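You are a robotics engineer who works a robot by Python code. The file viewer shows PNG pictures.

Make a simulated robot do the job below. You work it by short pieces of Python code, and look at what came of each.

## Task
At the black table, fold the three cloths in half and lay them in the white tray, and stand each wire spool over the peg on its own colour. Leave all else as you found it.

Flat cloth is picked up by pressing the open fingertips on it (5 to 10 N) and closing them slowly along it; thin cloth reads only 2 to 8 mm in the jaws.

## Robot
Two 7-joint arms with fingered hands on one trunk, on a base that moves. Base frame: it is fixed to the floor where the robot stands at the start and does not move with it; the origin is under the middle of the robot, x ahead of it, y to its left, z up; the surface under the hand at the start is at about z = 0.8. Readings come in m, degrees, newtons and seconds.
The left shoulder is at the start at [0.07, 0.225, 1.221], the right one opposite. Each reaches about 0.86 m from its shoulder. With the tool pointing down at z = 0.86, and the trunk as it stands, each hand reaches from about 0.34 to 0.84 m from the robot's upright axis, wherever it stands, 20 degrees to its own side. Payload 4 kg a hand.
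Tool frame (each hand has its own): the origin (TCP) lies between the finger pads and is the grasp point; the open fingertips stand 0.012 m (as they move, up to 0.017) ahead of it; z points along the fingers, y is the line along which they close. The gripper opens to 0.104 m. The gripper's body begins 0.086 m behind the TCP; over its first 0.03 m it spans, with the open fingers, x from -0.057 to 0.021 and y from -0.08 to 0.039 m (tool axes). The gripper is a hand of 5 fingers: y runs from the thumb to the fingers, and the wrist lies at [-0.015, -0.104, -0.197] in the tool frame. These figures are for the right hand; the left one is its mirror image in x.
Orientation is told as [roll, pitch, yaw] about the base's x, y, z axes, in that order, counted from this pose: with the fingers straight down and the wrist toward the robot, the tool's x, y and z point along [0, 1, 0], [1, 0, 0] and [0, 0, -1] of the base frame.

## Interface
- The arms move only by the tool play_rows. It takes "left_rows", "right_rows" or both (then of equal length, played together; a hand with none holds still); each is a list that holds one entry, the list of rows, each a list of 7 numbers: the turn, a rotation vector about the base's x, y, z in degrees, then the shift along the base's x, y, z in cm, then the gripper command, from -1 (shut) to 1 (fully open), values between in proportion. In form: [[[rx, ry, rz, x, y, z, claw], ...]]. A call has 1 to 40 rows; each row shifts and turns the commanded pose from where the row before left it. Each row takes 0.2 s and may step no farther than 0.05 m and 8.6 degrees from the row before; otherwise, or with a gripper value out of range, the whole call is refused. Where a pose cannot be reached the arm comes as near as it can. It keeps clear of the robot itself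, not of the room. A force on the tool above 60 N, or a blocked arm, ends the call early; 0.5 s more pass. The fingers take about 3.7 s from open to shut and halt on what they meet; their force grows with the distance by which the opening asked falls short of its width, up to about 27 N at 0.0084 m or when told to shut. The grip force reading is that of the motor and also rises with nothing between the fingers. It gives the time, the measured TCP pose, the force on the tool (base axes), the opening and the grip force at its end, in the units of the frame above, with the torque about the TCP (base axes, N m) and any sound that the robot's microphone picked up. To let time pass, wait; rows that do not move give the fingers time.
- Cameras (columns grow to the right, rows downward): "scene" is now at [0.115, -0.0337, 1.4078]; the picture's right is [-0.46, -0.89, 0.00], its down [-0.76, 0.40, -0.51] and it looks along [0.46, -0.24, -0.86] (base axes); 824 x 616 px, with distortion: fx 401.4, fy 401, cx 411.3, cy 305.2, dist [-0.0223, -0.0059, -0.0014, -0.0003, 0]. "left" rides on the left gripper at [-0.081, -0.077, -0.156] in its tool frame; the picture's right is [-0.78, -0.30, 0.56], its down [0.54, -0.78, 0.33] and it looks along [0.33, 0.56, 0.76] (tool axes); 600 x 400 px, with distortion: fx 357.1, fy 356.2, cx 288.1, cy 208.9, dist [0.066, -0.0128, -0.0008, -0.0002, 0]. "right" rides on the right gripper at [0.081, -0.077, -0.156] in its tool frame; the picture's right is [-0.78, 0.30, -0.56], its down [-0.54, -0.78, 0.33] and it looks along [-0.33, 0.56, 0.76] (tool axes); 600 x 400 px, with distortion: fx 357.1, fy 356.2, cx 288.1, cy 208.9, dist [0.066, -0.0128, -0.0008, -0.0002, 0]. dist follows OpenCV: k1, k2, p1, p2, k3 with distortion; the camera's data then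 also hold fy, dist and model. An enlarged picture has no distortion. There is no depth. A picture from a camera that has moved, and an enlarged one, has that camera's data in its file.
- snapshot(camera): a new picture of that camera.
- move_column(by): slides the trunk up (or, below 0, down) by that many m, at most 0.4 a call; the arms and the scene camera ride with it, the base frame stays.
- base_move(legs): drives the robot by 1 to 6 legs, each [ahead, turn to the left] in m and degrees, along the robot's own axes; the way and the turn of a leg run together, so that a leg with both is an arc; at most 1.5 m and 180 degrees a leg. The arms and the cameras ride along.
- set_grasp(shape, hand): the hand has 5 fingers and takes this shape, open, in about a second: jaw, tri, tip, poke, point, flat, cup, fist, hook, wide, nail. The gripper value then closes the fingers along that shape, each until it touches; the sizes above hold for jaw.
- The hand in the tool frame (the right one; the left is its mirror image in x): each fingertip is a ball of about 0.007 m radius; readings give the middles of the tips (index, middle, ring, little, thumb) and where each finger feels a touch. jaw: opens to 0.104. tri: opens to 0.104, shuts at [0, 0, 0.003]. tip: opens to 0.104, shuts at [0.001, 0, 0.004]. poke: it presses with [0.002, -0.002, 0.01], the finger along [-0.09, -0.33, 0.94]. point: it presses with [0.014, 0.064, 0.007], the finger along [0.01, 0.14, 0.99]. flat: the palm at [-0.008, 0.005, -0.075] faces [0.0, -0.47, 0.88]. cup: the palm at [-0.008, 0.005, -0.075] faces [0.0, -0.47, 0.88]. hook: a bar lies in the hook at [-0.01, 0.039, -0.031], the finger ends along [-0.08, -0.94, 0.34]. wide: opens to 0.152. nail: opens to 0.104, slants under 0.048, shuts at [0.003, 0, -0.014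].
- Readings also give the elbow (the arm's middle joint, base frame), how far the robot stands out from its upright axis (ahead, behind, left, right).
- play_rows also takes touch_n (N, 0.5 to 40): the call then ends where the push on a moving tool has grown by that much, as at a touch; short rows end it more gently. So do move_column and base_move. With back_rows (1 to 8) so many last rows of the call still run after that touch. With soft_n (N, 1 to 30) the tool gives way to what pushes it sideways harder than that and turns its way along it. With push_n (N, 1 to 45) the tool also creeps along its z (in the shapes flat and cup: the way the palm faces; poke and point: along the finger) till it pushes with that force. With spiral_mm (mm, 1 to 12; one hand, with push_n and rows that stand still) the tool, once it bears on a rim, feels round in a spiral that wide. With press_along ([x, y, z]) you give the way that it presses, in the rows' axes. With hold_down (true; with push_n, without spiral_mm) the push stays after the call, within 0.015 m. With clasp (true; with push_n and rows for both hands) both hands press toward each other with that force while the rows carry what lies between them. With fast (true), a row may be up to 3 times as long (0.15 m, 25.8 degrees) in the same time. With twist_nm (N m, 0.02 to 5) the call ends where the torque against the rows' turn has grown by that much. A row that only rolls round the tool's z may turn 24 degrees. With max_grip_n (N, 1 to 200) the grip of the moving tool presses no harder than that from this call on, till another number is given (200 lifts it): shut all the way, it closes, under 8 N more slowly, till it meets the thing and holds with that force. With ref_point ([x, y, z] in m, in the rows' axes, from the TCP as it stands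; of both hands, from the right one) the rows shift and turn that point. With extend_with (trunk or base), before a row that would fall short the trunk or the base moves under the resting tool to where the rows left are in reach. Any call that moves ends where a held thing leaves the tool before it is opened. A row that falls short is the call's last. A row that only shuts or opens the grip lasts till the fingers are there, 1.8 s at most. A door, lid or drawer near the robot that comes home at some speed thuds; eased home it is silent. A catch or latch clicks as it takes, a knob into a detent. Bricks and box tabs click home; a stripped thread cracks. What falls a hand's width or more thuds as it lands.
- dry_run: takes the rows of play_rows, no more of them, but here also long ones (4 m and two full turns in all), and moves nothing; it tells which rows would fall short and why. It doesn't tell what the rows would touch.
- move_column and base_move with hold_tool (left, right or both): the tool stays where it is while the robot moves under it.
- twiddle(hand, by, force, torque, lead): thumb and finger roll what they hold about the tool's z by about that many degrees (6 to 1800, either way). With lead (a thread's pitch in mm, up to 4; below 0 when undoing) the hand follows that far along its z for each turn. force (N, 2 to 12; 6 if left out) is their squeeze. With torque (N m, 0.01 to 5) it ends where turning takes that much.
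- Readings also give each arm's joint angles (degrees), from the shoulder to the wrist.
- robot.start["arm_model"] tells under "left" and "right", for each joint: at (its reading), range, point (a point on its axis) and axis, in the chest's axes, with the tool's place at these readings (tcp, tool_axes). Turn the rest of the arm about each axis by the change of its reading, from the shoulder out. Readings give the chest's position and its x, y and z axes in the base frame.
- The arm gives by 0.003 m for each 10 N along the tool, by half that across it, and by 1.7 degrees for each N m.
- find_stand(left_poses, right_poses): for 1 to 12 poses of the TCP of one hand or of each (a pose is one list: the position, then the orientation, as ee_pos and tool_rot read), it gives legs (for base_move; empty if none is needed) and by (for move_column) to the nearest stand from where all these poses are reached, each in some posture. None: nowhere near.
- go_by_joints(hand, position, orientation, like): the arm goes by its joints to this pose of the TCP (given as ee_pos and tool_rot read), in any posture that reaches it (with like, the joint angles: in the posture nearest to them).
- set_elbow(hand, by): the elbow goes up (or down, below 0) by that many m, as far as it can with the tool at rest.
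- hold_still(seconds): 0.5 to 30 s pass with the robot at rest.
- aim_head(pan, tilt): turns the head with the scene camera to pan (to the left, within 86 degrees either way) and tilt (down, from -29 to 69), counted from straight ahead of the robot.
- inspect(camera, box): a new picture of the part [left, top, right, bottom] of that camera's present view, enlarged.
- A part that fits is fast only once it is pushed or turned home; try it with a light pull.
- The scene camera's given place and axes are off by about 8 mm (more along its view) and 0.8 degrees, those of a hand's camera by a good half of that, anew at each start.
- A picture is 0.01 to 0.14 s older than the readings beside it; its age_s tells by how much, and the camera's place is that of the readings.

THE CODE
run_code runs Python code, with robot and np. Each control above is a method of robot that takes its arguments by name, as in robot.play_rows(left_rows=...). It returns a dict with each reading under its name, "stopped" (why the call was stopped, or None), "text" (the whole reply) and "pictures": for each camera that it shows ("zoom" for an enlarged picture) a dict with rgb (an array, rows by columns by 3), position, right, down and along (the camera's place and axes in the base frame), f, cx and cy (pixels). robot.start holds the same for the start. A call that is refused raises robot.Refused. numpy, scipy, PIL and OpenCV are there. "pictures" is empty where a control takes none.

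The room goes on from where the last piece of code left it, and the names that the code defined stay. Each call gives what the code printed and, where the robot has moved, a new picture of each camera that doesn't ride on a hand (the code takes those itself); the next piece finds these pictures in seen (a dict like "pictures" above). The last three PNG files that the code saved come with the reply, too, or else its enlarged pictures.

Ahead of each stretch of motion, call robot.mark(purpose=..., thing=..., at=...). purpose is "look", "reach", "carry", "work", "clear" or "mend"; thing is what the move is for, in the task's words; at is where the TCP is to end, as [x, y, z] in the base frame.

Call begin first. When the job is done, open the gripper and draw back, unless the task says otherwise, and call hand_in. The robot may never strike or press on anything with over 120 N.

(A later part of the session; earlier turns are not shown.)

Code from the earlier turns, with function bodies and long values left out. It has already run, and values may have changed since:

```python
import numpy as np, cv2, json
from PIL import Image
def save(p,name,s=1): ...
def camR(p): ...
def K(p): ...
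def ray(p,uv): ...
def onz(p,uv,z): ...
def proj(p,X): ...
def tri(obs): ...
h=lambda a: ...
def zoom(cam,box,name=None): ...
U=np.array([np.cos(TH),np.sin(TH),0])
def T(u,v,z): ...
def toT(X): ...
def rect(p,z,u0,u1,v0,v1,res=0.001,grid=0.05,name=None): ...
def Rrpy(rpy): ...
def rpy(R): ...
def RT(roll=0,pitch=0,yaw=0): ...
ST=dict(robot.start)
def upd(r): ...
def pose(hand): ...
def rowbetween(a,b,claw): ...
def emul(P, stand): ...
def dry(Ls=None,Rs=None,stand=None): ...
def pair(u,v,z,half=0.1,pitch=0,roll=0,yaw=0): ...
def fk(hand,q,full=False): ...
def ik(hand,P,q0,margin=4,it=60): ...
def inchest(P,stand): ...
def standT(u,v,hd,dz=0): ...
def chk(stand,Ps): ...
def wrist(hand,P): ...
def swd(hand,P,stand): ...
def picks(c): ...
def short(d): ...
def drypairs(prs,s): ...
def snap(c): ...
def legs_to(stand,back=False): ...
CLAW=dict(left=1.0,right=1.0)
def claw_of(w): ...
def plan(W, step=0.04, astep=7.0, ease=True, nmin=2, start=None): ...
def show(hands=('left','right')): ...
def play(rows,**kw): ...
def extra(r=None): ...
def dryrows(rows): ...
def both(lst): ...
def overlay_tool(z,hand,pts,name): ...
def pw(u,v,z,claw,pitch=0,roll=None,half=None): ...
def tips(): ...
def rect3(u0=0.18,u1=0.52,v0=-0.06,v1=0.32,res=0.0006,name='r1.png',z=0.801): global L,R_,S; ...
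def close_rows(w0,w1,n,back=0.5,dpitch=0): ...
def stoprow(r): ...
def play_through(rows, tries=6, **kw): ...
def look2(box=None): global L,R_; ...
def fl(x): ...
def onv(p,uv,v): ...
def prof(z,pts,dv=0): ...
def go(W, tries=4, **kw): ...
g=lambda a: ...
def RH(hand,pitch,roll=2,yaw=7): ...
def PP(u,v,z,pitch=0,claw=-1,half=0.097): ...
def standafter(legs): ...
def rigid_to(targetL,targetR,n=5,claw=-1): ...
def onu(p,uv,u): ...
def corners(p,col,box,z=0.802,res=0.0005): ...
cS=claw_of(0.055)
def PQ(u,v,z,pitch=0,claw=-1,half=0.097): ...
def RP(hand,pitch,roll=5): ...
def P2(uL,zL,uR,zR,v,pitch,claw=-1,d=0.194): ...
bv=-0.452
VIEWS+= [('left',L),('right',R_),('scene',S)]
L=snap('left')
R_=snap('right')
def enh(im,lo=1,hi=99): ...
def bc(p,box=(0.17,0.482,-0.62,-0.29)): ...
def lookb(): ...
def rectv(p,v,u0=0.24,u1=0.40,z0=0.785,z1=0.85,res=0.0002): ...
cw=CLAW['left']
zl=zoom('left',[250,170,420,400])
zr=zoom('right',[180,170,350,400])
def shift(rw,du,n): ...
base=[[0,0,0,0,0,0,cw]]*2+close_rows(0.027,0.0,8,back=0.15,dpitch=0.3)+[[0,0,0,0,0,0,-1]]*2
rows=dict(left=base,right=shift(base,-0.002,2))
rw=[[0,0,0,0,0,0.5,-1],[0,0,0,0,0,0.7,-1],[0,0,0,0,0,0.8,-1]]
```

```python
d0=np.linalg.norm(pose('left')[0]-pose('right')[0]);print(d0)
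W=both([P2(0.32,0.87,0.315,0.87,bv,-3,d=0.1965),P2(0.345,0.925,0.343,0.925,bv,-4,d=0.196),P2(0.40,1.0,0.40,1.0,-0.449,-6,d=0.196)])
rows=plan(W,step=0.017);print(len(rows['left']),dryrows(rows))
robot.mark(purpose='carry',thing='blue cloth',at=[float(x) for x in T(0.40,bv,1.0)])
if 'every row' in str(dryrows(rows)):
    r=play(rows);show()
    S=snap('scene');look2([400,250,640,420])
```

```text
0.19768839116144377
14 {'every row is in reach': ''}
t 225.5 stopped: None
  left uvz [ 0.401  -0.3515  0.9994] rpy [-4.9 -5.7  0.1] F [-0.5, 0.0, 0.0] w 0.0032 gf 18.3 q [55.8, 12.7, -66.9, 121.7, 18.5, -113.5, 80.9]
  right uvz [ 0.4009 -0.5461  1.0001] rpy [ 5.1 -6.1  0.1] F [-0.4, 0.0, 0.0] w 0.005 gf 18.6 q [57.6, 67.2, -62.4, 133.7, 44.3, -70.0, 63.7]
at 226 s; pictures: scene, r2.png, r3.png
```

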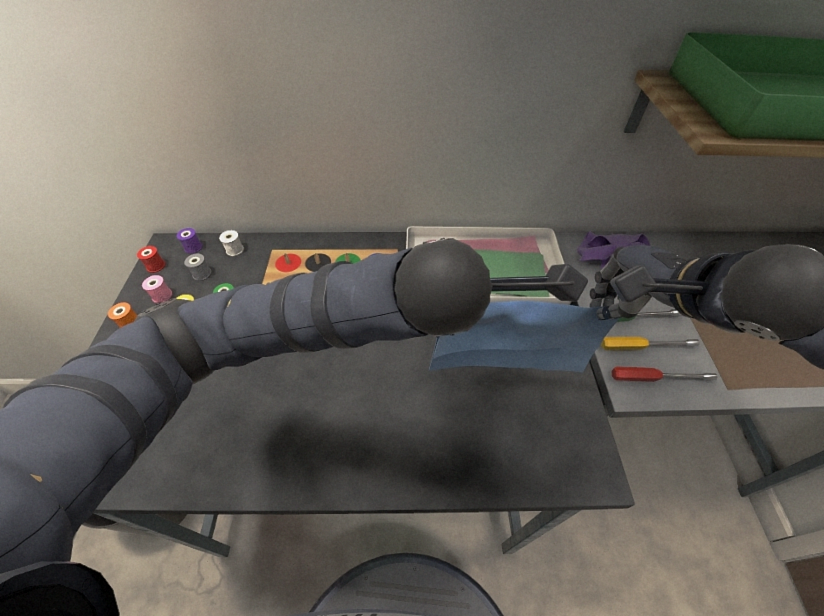

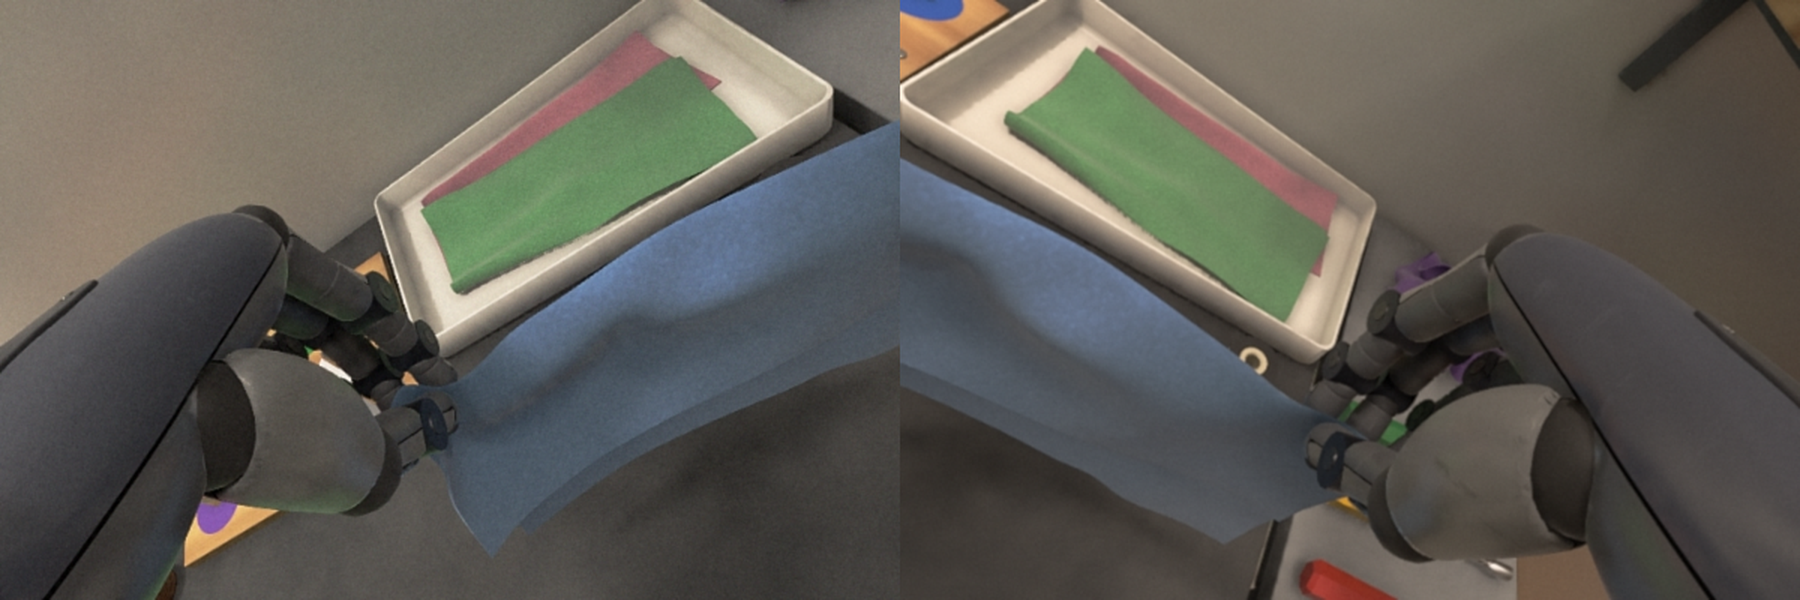

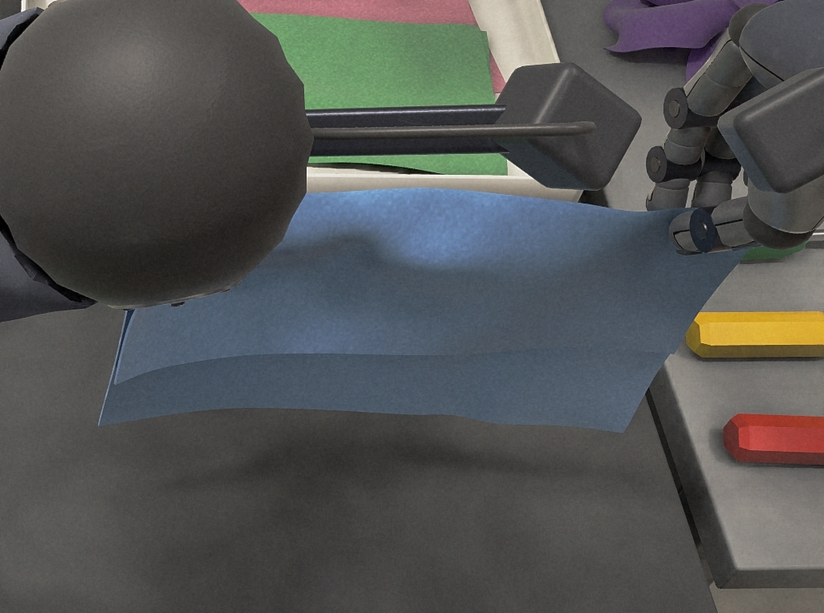

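```python
VIEWS+= [('left',L),('right',R_),('scene',S)]
zs=zoom('scene',[400,250,640,420])
for nm,obs in dict(NL=[(zs,(115,385)),(L,(493/1.5,556/1.5))],FL=[(zs,(99,426)),(L,(530/1.5,533/1.5))],FR=[(zs,(624,432)),(R_,((1224-900)/1.5,544/1.5))]).items():
    X,e=tri(obs);print(nm,toT(X),np.round(e,4))
for u in(0.38,0.39,0.40,0.41):
    print(u,'NR',onu(zs,(672,353),u),'Nmid',onu(zs,(390,353),u),'Fmid',onu(zs,(360,412),u))
zr=zoom('right',[150,250,350,390]);Image.fromarray(enh(zr['rgb'])).save('r1.png')
```

```text
NL [ 0.3682 -0.3275  0.9241] [0.0012 0.0012]
FL [ 0.3907 -0.3233  0.8499] [0.0023 0.0023]
FR [ 0.3929 -0.5772  0.8359] [0.0003 0.0003]
0.38 NR [ 0.38   -0.5623  0.9286] Nmid [ 0.38   -0.4439  0.9285] Fmid [ 0.38   -0.4406  0.8784]
0.39 NR [ 0.39   -0.5711  0.9124] Nmid [ 0.39   -0.4487  0.9123] Fmid [ 0.39   -0.4453  0.8605]
0.4 NR [ 0.4    -0.5799  0.8962] Nmid [ 0.4    -0.4536  0.8961] Fmid [ 0.4    -0.4501  0.8427]
0.41 NR [ 0.41   -0.5887  0.8801] Nmid [ 0.41   -0.4585  0.88  ] Fmid [ 0.41   -0.4549  0.8249]
at 228 s; pictures: r1.png
```

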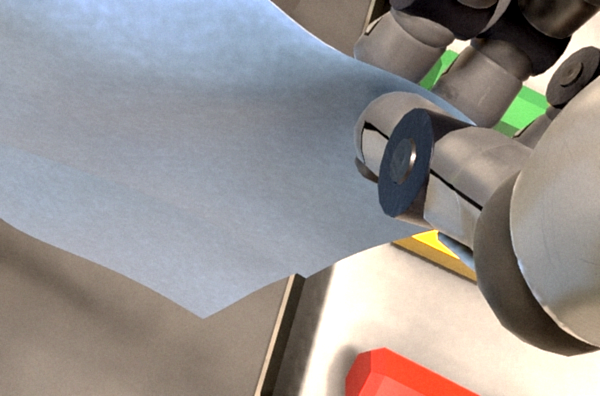

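```python
tv=-0.443
W=both([P2(0.45,1.028,0.45,1.034,-0.447,-7,d=0.196),P2(0.53,1.028,0.53,1.038,-0.444,-8,d=0.196),P2(0.585,1.003,0.585,1.015,tv,-8,d=0.196),P2(0.604,0.972,0.604,0.986,tv,-8,d=0.196)])
rows=plan(W,step=0.018);d=dryrows(rows);print(len(rows['left']),d)
robot.mark(purpose='carry',thing='blue cloth',at=[float(x) for x in T(0.604,tv,0.98)])
if 'every row' in str(d):
    r=play(rows);show()
    S=snap('scene');look2([380,170,620,340])
```

```text
16 {'every row is in reach': ''}
t 231.2 stopped: None
  left uvz [ 0.6038 -0.3448  0.9716] rpy [-4.9 -8.2 -0.1] F [-0.2, 0.1, 0.6] w 0.0031 gf 18.1 q [62.0, 12.4, -62.2, 83.8, 20.8, -80.9, 64.1]
  right uvz [ 0.6037 -0.5409  0.9861] rpy [ 5.1 -7.8 -0.1] F [-1.2, -0.7, 2.1] w 0.005 gf 18.5 q [67.1, 41.4, -65.8, 89.2, 47.0, -60.4, 44.6]
at 232 s; pictures: scene, r2.png, r3.png
```

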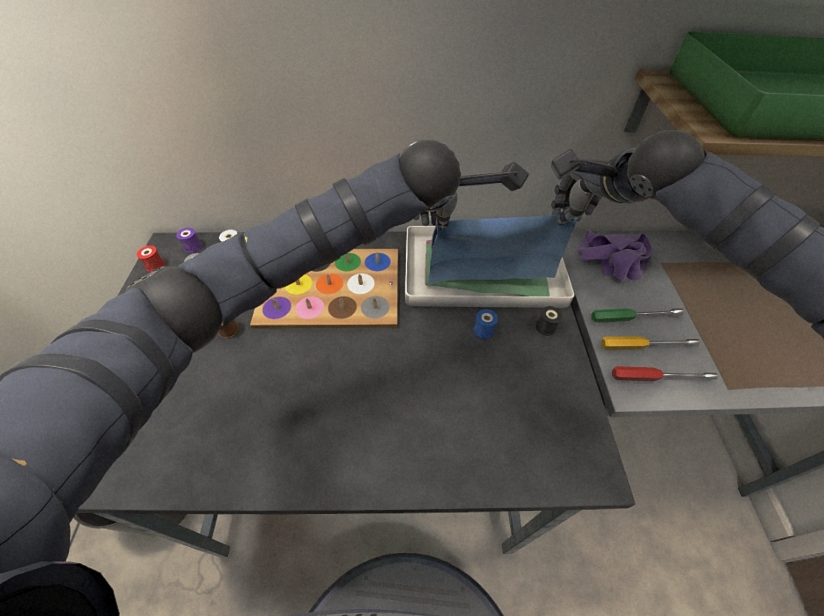

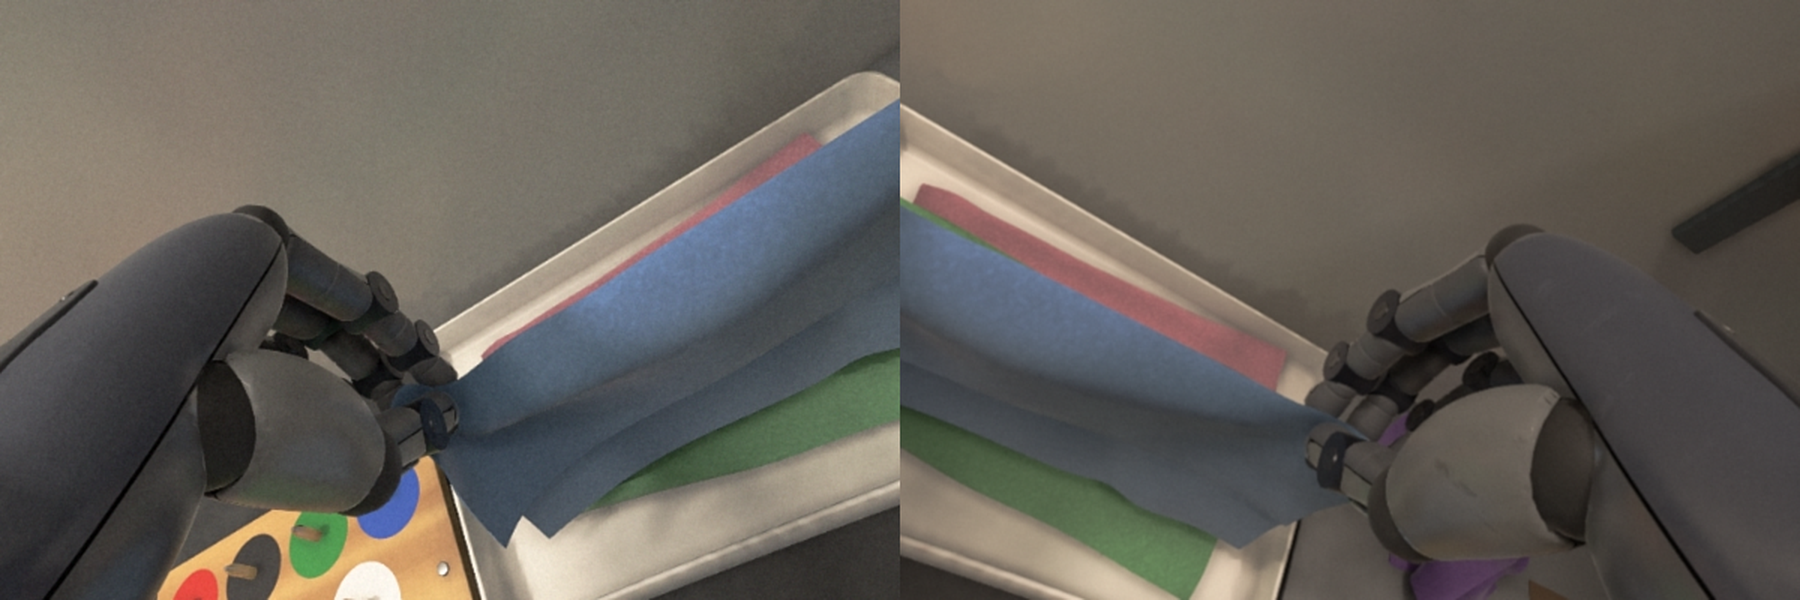

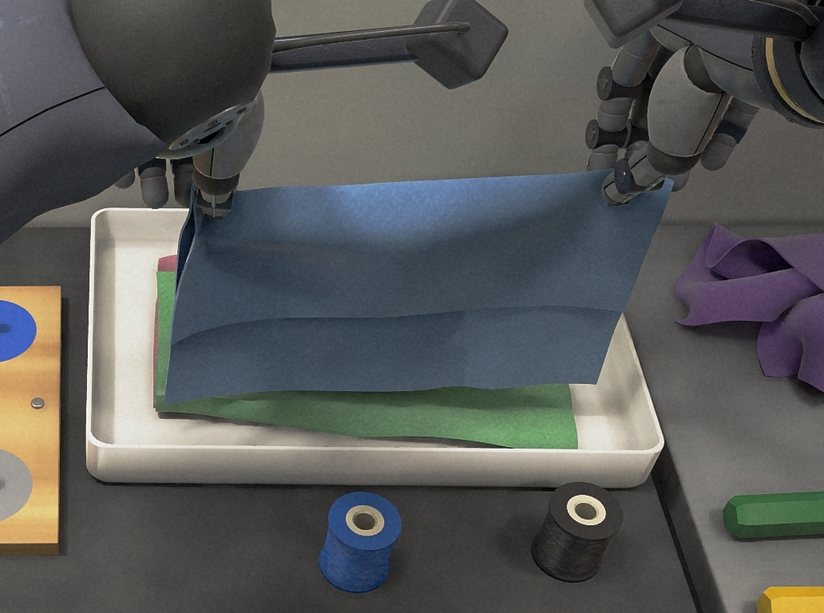

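```python
VIEWS+= [('left',L),('right',R_),('scene',S)]
zs=zoom('scene',[380,170,620,340])
for nm,obs in dict(NL=[(zs,(170,345)),(L,(505/1.5,548/1.5))],FL=[(zs,(165,405)),(L,(550/1.5,540/1.5))],FR=[(zs,(597,384)),(R_,((1240-900)/1.5,549/1.5))],NR=[(zs,(623,312)),(R_,((1285-900)/1.5,524/1.5))]).items():
    X,e=tri(obs);print(nm,toT(X),np.round(e,4))
for u in(0.59,0.60,0.61,0.62):
    print(u,'Nmid',onu(zs,(400,312),u),'Fmid',onu(zs,(390,388),u))
```

```text
NL [ 0.575  -0.3279  0.8958] [0.0018 0.0018]
FL [ 0.5916 -0.3279  0.8287] [0.0017 0.0017]
FR [ 0.5961 -0.5747  0.8401] [0.0009 0.0009]
NR [ 0.5968 -0.5725  0.8969] [0.0008 0.0008]
0.59 Nmid [ 0.59   -0.4506  0.9035] Fmid [ 0.59   -0.4551  0.8435]
0.6 Nmid [ 0.6    -0.4536  0.8935] Fmid [ 0.6    -0.4582  0.8323]
0.61 Nmid [ 0.61   -0.4566  0.8835] Fmid [ 0.61   -0.4613  0.8211]
0.62 Nmid [ 0.62   -0.4596  0.8734] Fmid [ 0.62   -0.4644  0.8099]
at 232 s; pictures: 553_zoom.png
```

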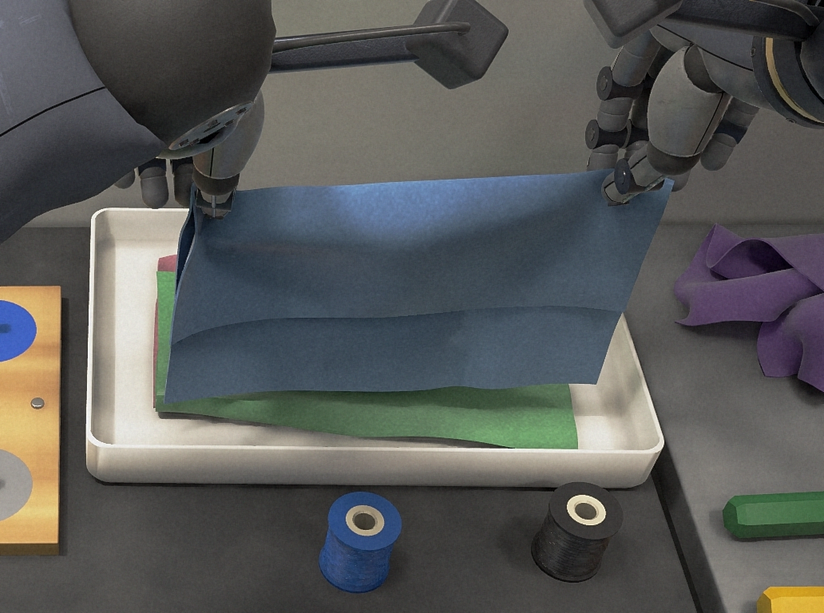

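```python
tv=-0.439;D=0.196
lay=[P2(0.605,0.953,0.605,0.961,tv,-8,d=D),P2(0.620,0.935,0.620,0.942,tv,-8,d=D),P2(0.635,0.915,0.632,0.924,tv,-8,d=D),P2(0.629,0.901,0.619,0.911,tv,-8,d=D),P2(0.622,0.891,0.607,0.903,tv,-8,d=D)]
rows=plan(both(lay),step=0.008);d=dryrows(rows);print(len(rows['left']),d)
robot.mark(purpose='work',thing='blue cloth',at=[float(x) for x in T(0.685,tv,0.835)])
if 'every row' in str(d):
    r=play(rows);show()
    S=snap('scene');look2([380,180,620,350])
```

```text
16 {'every row is in reach': ''}
t 235.3 stopped: None
  left uvz [ 0.6219 -0.3419  0.8909] rpy [-5.2 -8.1 -0. ] F [0.6, -0.7, 0.0] w 0.0031 gf 17.6 q [57.0, 11.2, -65.3, 74.1, 16.6, -69.1, 65.6]
  right uvz [ 0.6064 -0.5363  0.9024] rpy [ 4.9 -8.1 -0.1] F [0.2, -0.5, 0.3] w 0.005 gf 18.2 q [59.9, 38.9, -68.3, 84.1, 39.5, -51.5, 47.2]
at 235 s; pictures: scene, r2.png, r3.png
```

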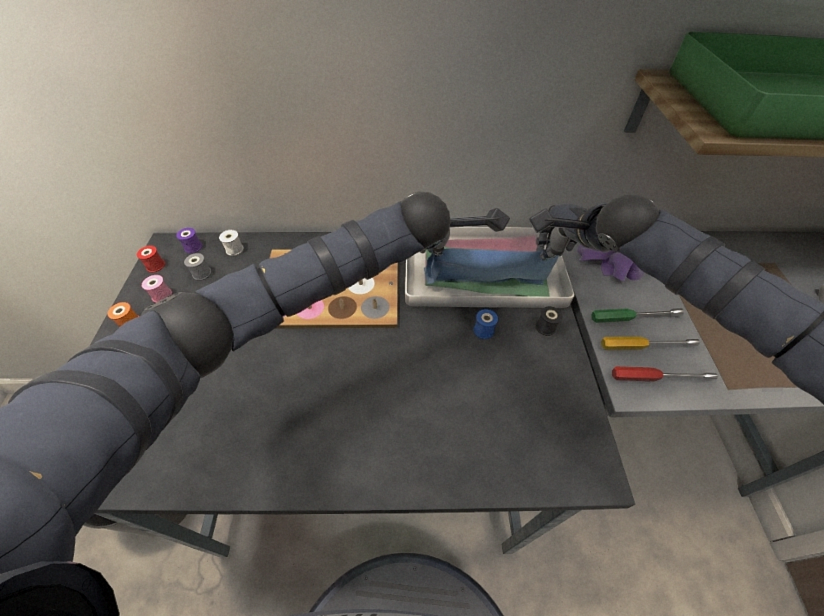

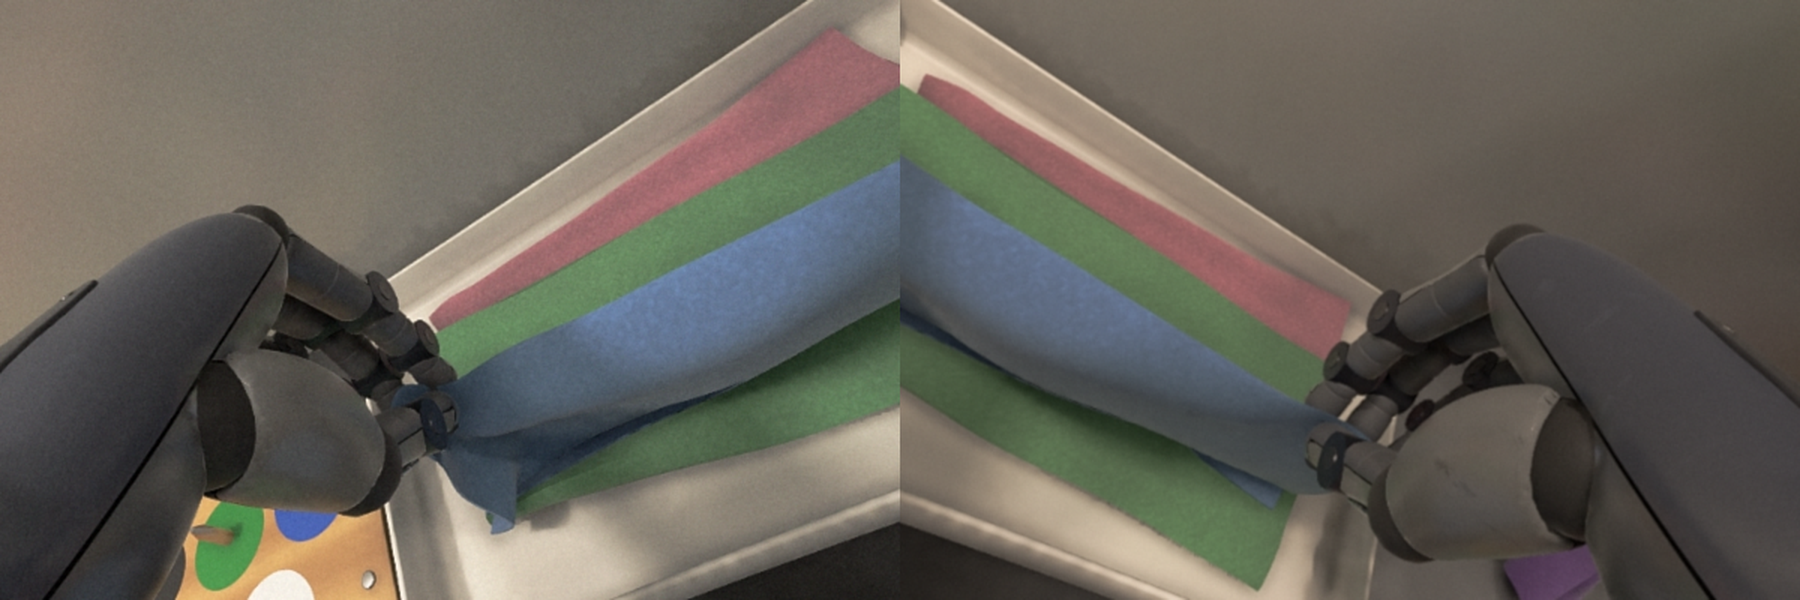

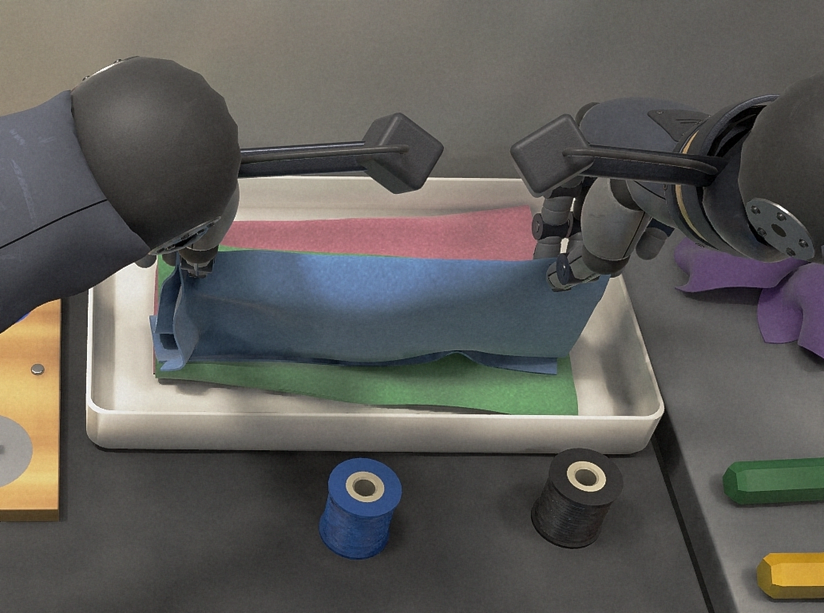

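```python
za=zoom('scene',[412,240,482,295]);zb=zoom('scene',[500,240,570,295])
Image.fromarray(np.hstack([enh(za['rgb']),enh(zb['rgb'])])).save('r1.png')
zl=zoom('left',[280,260,440,370]);zr=zoom('right',[150,250,310,360])
Image.fromarray(np.hstack([enh(zl['rgb']),enh(zr['rgb'])])).resize((1800,594),Image.LANCZOS).save('r2.png')
zs=zoom('scene',[380,180,620,350],'r3.png')
X,e=tri([(zs,(556,374)),(R_,((1273-900)/1.5,508/1.5))]);print('bottom R corner',toT(X),e)
for uv in[(556,374),(400,362),(300,361),(200,362)]: print(toT(onz(zs,uv,0.814)))
```

```text
bottom R corner [ 0.6069 -0.5624  0.8075] [0.001343546879076563, 0.0013435468790765697]
[ 0.601  -0.5581  0.814 ]
[ 0.6103 -0.4683  0.814 ]
[ 0.611  -0.4095  0.814 ]
[ 0.6102 -0.3507  0.814 ]
at 235 s; pictures: r1.png, r2.png, r3.png
```

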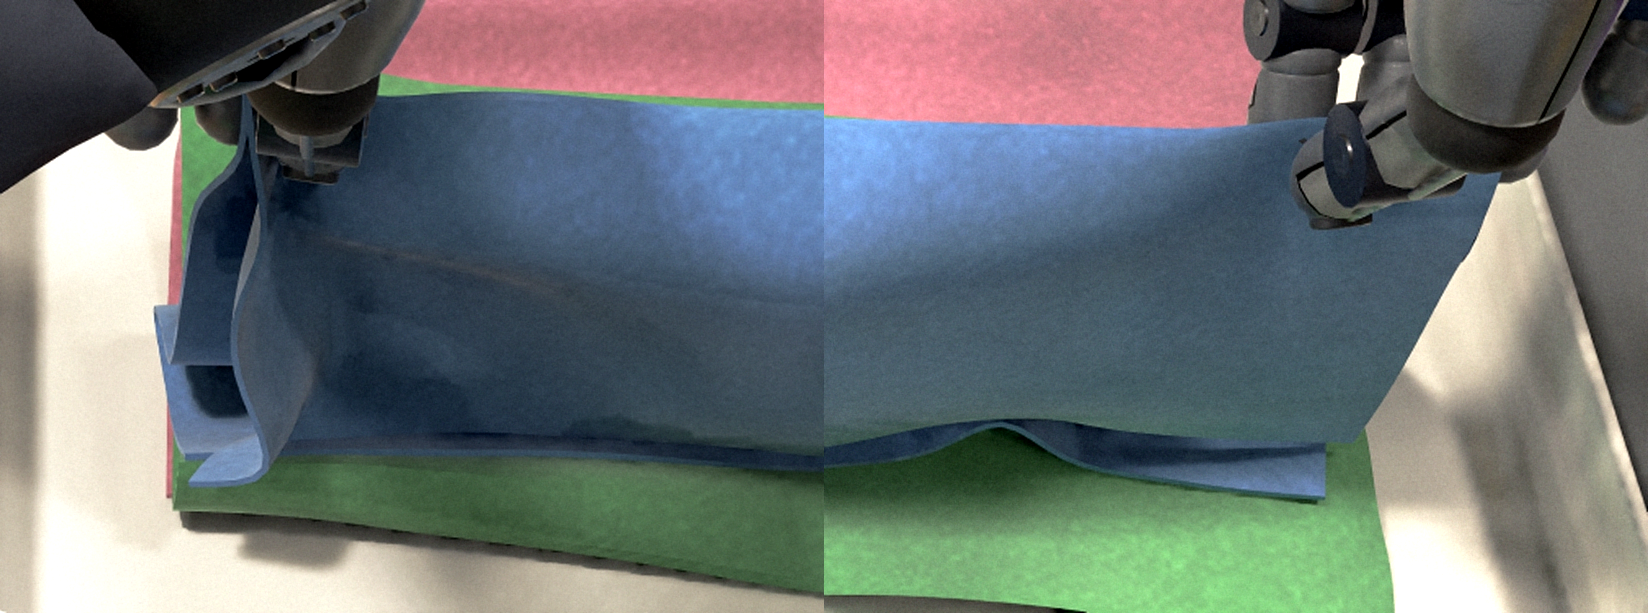

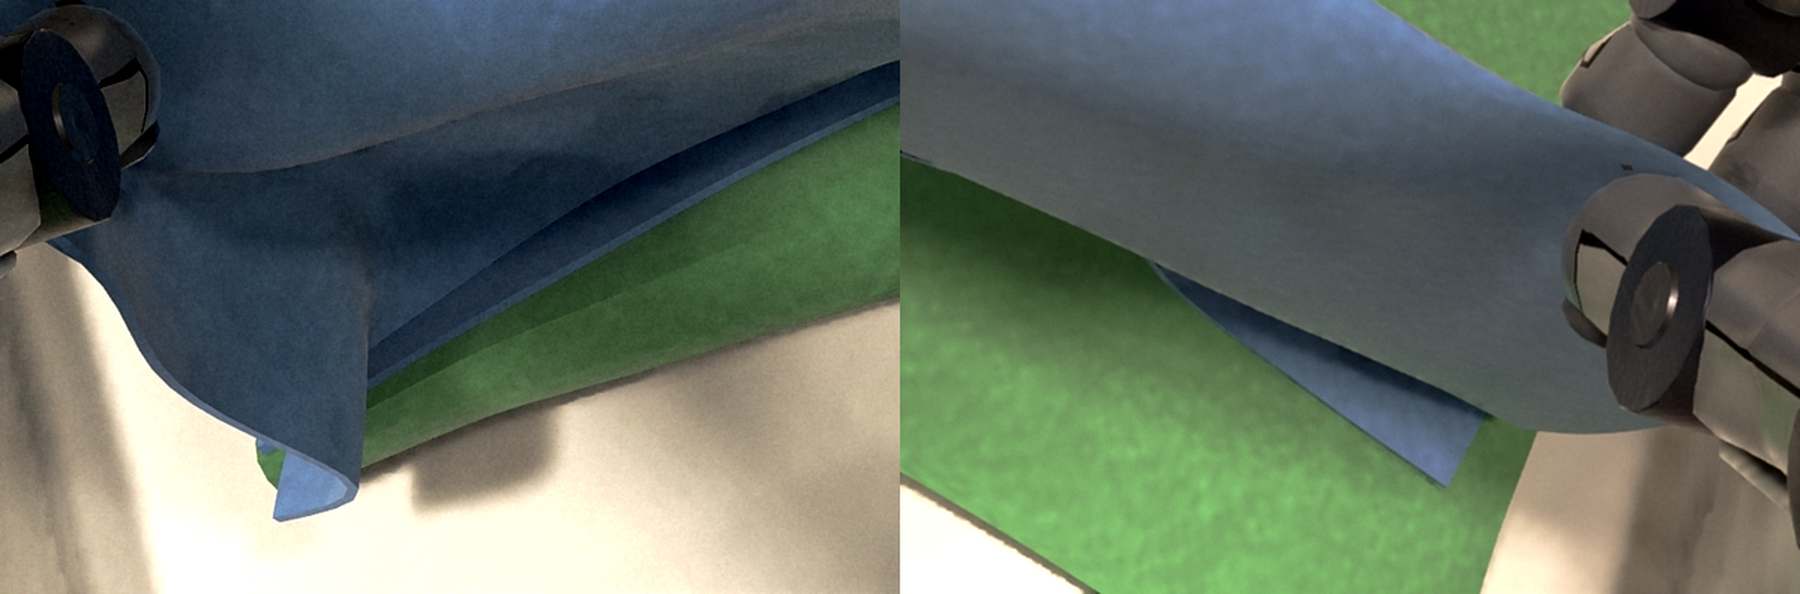

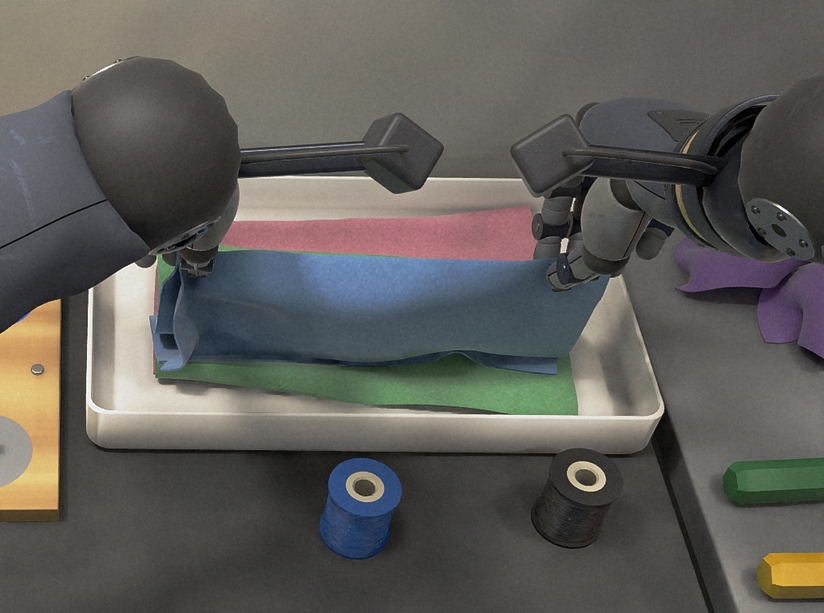

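```python
lay=[P2(0.640,0.892,0.635,0.900,tv,-8,d=D),P2(0.659,0.877,0.659,0.883,tv,-8,d=D),P2(0.671,0.860,0.675,0.863,tv,-8,d=D)]
rows=plan(both(lay),step=0.009);d=dryrows(rows);print(len(rows['left']),d)
def lookt():
    global S
    S=snap('scene');look2()
    zoom('scene',[400,205,590,315],'r3.png')
if 'every row' in str(d):
    r=play(rows);show();lookt()
```

```text
12 {'every row is in reach': ''}
t 238.3 stopped: None
  left uvz [ 0.6708 -0.3409  0.8608] rpy [-5.2 -8.1 -0.1] F [0.5, -0.1, 1.7] w 0.0031 gf 17.6 q [58.9, 5.2, -64.3, 55.3, 17.6, -57.3, 60.6]
  right uvz [ 0.6749 -0.5373  0.8635] rpy [ 4.9 -8.1 -0.1] F [0.5, 0.5, 1.9] w 0.005 gf 18.1 q [62.0, 26.2, -68.5, 58.1, 45.1, -41.4, 34.6]
at 238 s; pictures: scene, r2.png, r3.png
```

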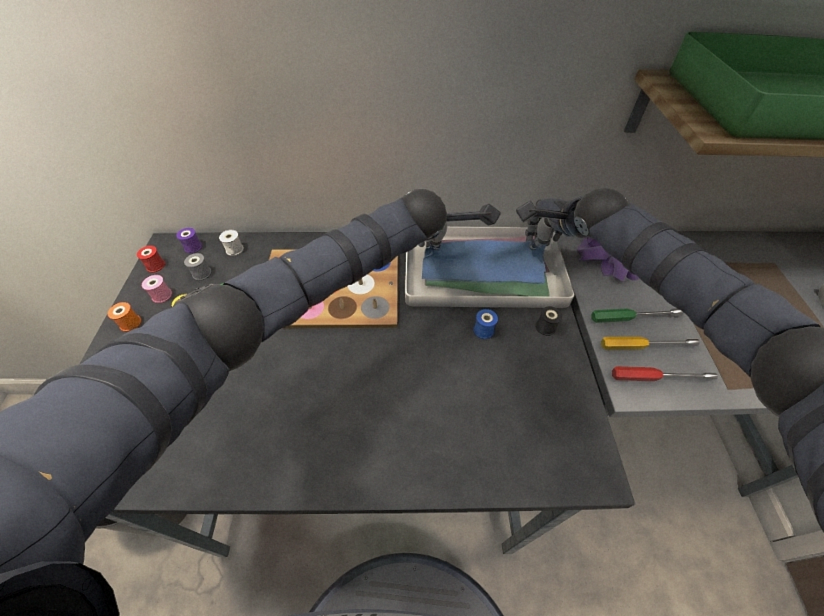

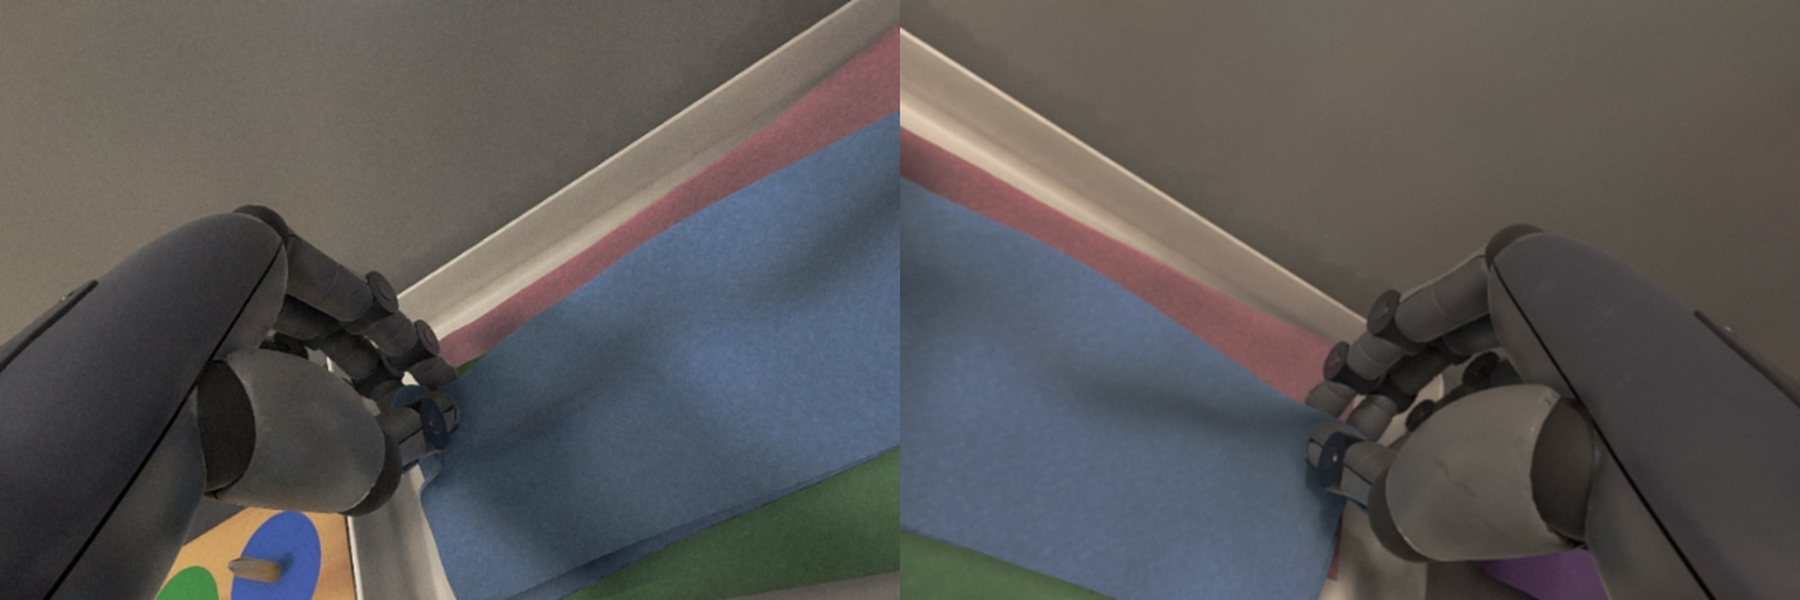

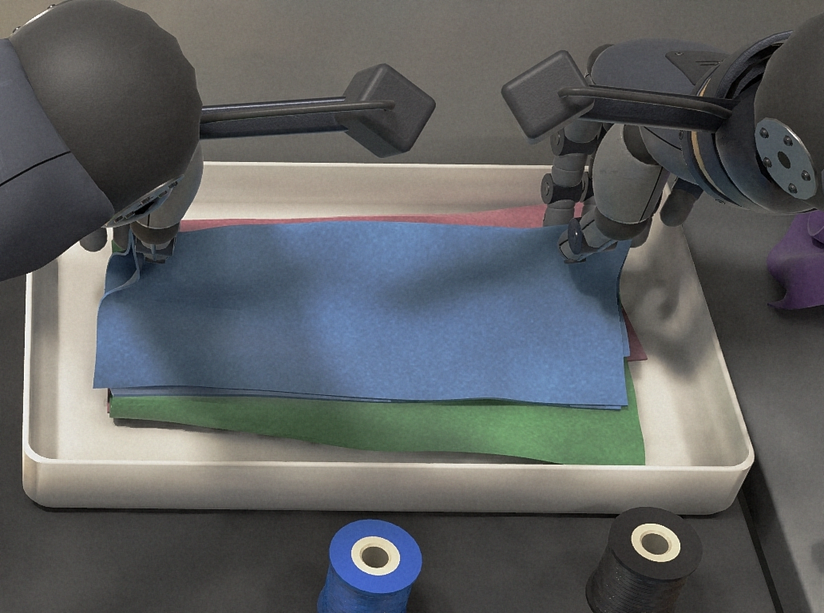

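```python
lay=[P2(0.678,0.850,0.684,0.851,tv,-8,d=D),P2(0.683,0.841,0.691,0.840,tv,-8,d=D)]
rows=plan(both(lay),step=0.008);d=dryrows(rows);print(len(rows['left']),d)
r=play(rows);show();lookt()
```

```text
6 {'every row is in reach': ''}
t 240.0 stopped: None
  left uvz [ 0.6832 -0.341   0.841 ] rpy [-4.7 -8.  -0.1] F [1.2, 0.3, 1.1] w 0.0031 gf 17.9 q [59.3, 2.0, -64.4, 46.7, 17.4, -52.2, 59.1]
  right uvz [ 0.6914 -0.537   0.8401] rpy [ 4.9 -8.1 -0.1] F [-0.7, -0.1, 1.4] w 0.005 gf 18.2 q [62.1, 21.2, -68.4, 47.5, 48.0, -36.6, 28.9]
at 240 s; pictures: scene, r2.png, r3.png
```

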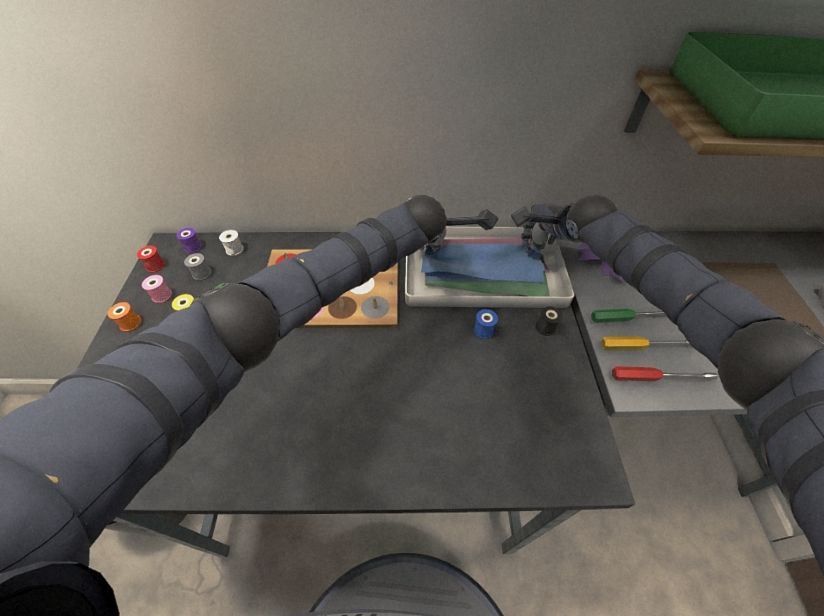

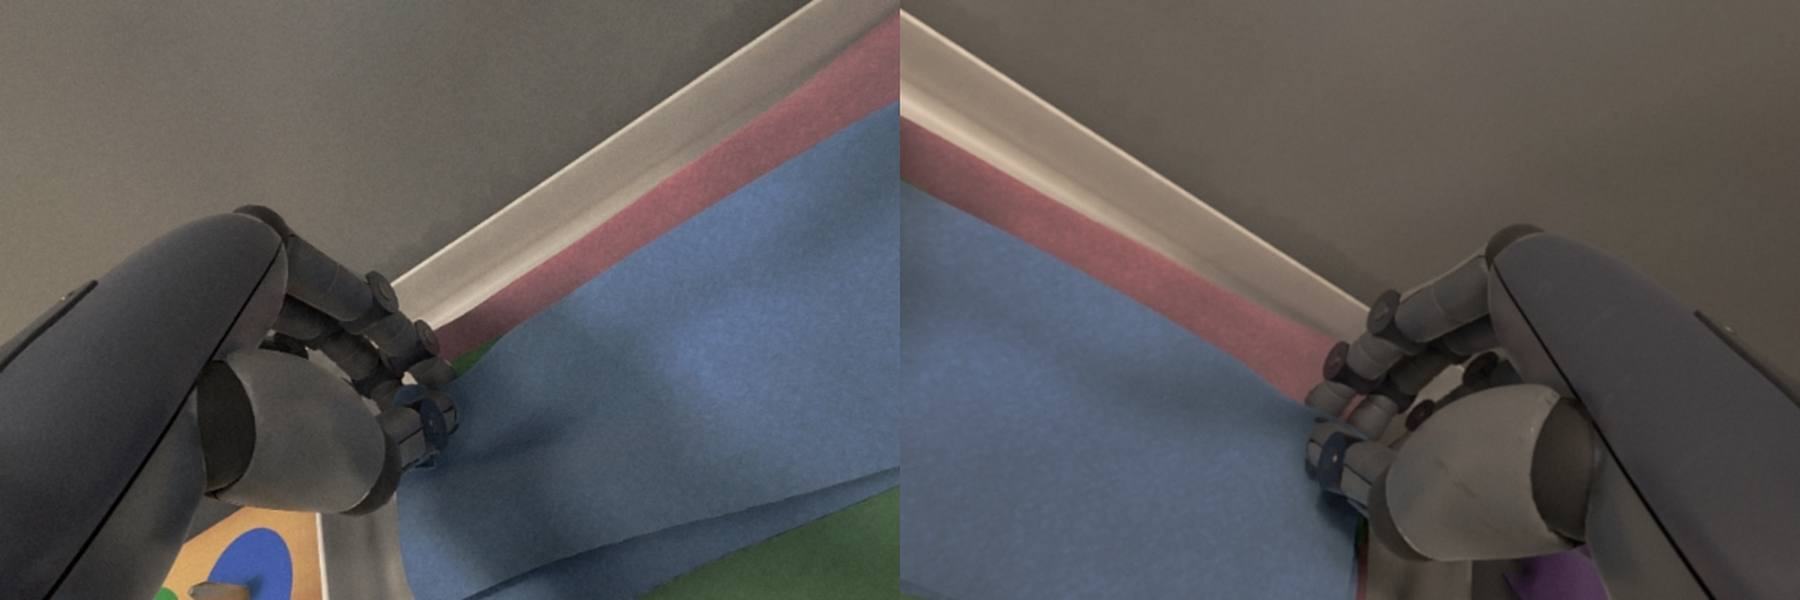

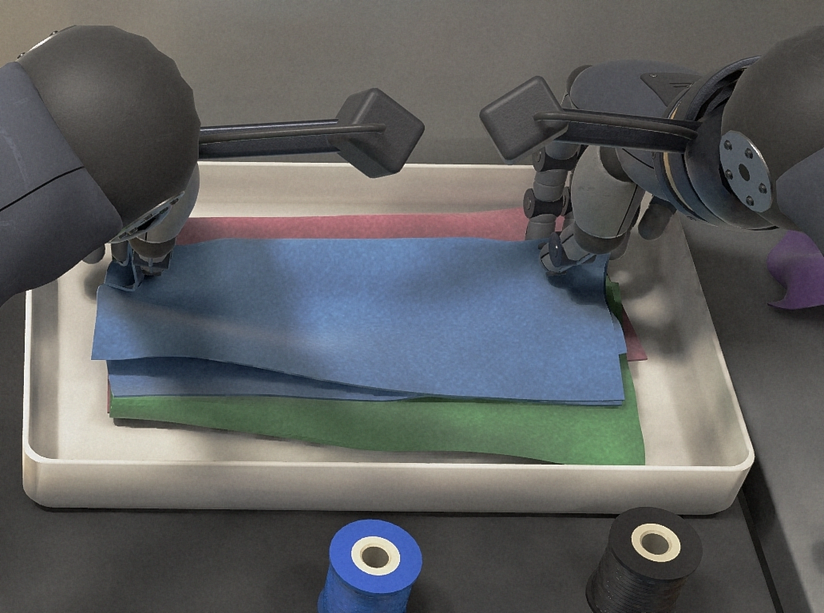

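```python
robot.mark(purpose='clear',thing='blue cloth',at=[float(x) for x in T(0.64,tv,0.90)])
rel=[P2(0.679,0.842,0.691,0.840,tv,-8,-1,d=D),P2(0.677,0.842,0.691,0.840,tv,-8,claw_of(0.013),d=D),P2(0.677,0.843,0.692,0.841,tv,-8,claw_of(0.024),d=D)]
rows={hd:[] for hd in('left','right')}
prev={hd:pose(hd) for hd in rows}
for i,a in enumerate(rel):
    for hd,b in zip(('left','right'),a):
        rows[hd].append(rowbetween(prev[hd],b[:2],float(b[2])));prev[hd]=b[:2]
        if i: rows[hd].append([0,0,0,0,0,0,float(b[2])])
r=play_through(rows);show()
r=go(both([P2(0.677,0.862,0.691,0.860,tv,-8,claw_of(0.03),d=D),P2(0.665,0.89,0.675,0.89,tv,-8,claw_of(0.034),d=D),P2(0.62,0.915,0.625,0.915,tv,-7,claw_of(0.04),d=0.20)]),step=0.015);show();lookt()
```

```text
t 241.5 stopped: None
  left uvz [ 0.6768 -0.3415  0.8427] rpy [-5.2 -8.   0.5] F [2.0, -0.2, 1.1] w 0.0232 gf 0.2 q [58.5, 3.1, -64.3, 49.9, 16.6, -54.0, 60.6]
  right uvz [ 0.6926 -0.5368  0.8408] rpy [ 5.2 -7.7  0.2] F [0.1, -0.5, 1.0] w 0.0241 gf 0.0 q [62.4, 20.8, -68.2, 46.4, 49.7, -36.6, 27.1]
t 244.0 stopped: None
  left uvz [ 0.6205 -0.3392  0.9151] rpy [-5.2 -6.7 -0.3] F [0.9, 0.2, 0.8] w 0.0383 gf 0.1 q [58.5, 11.6, -63.2, 76.0, 19.5, -72.5, 63.0]
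  right uvz [ 0.6247 -0.5386  0.9148] rpy [ 5.1 -7.3  0. ] F [1.0, -2.0, 0.0] w 0.0402 gf 0.1 q [62.5, 36.7, -68.1, 79.2, 43.4, -51.7, 43.2]
at 244 s; pictures: scene, r2.png, r3.png
```

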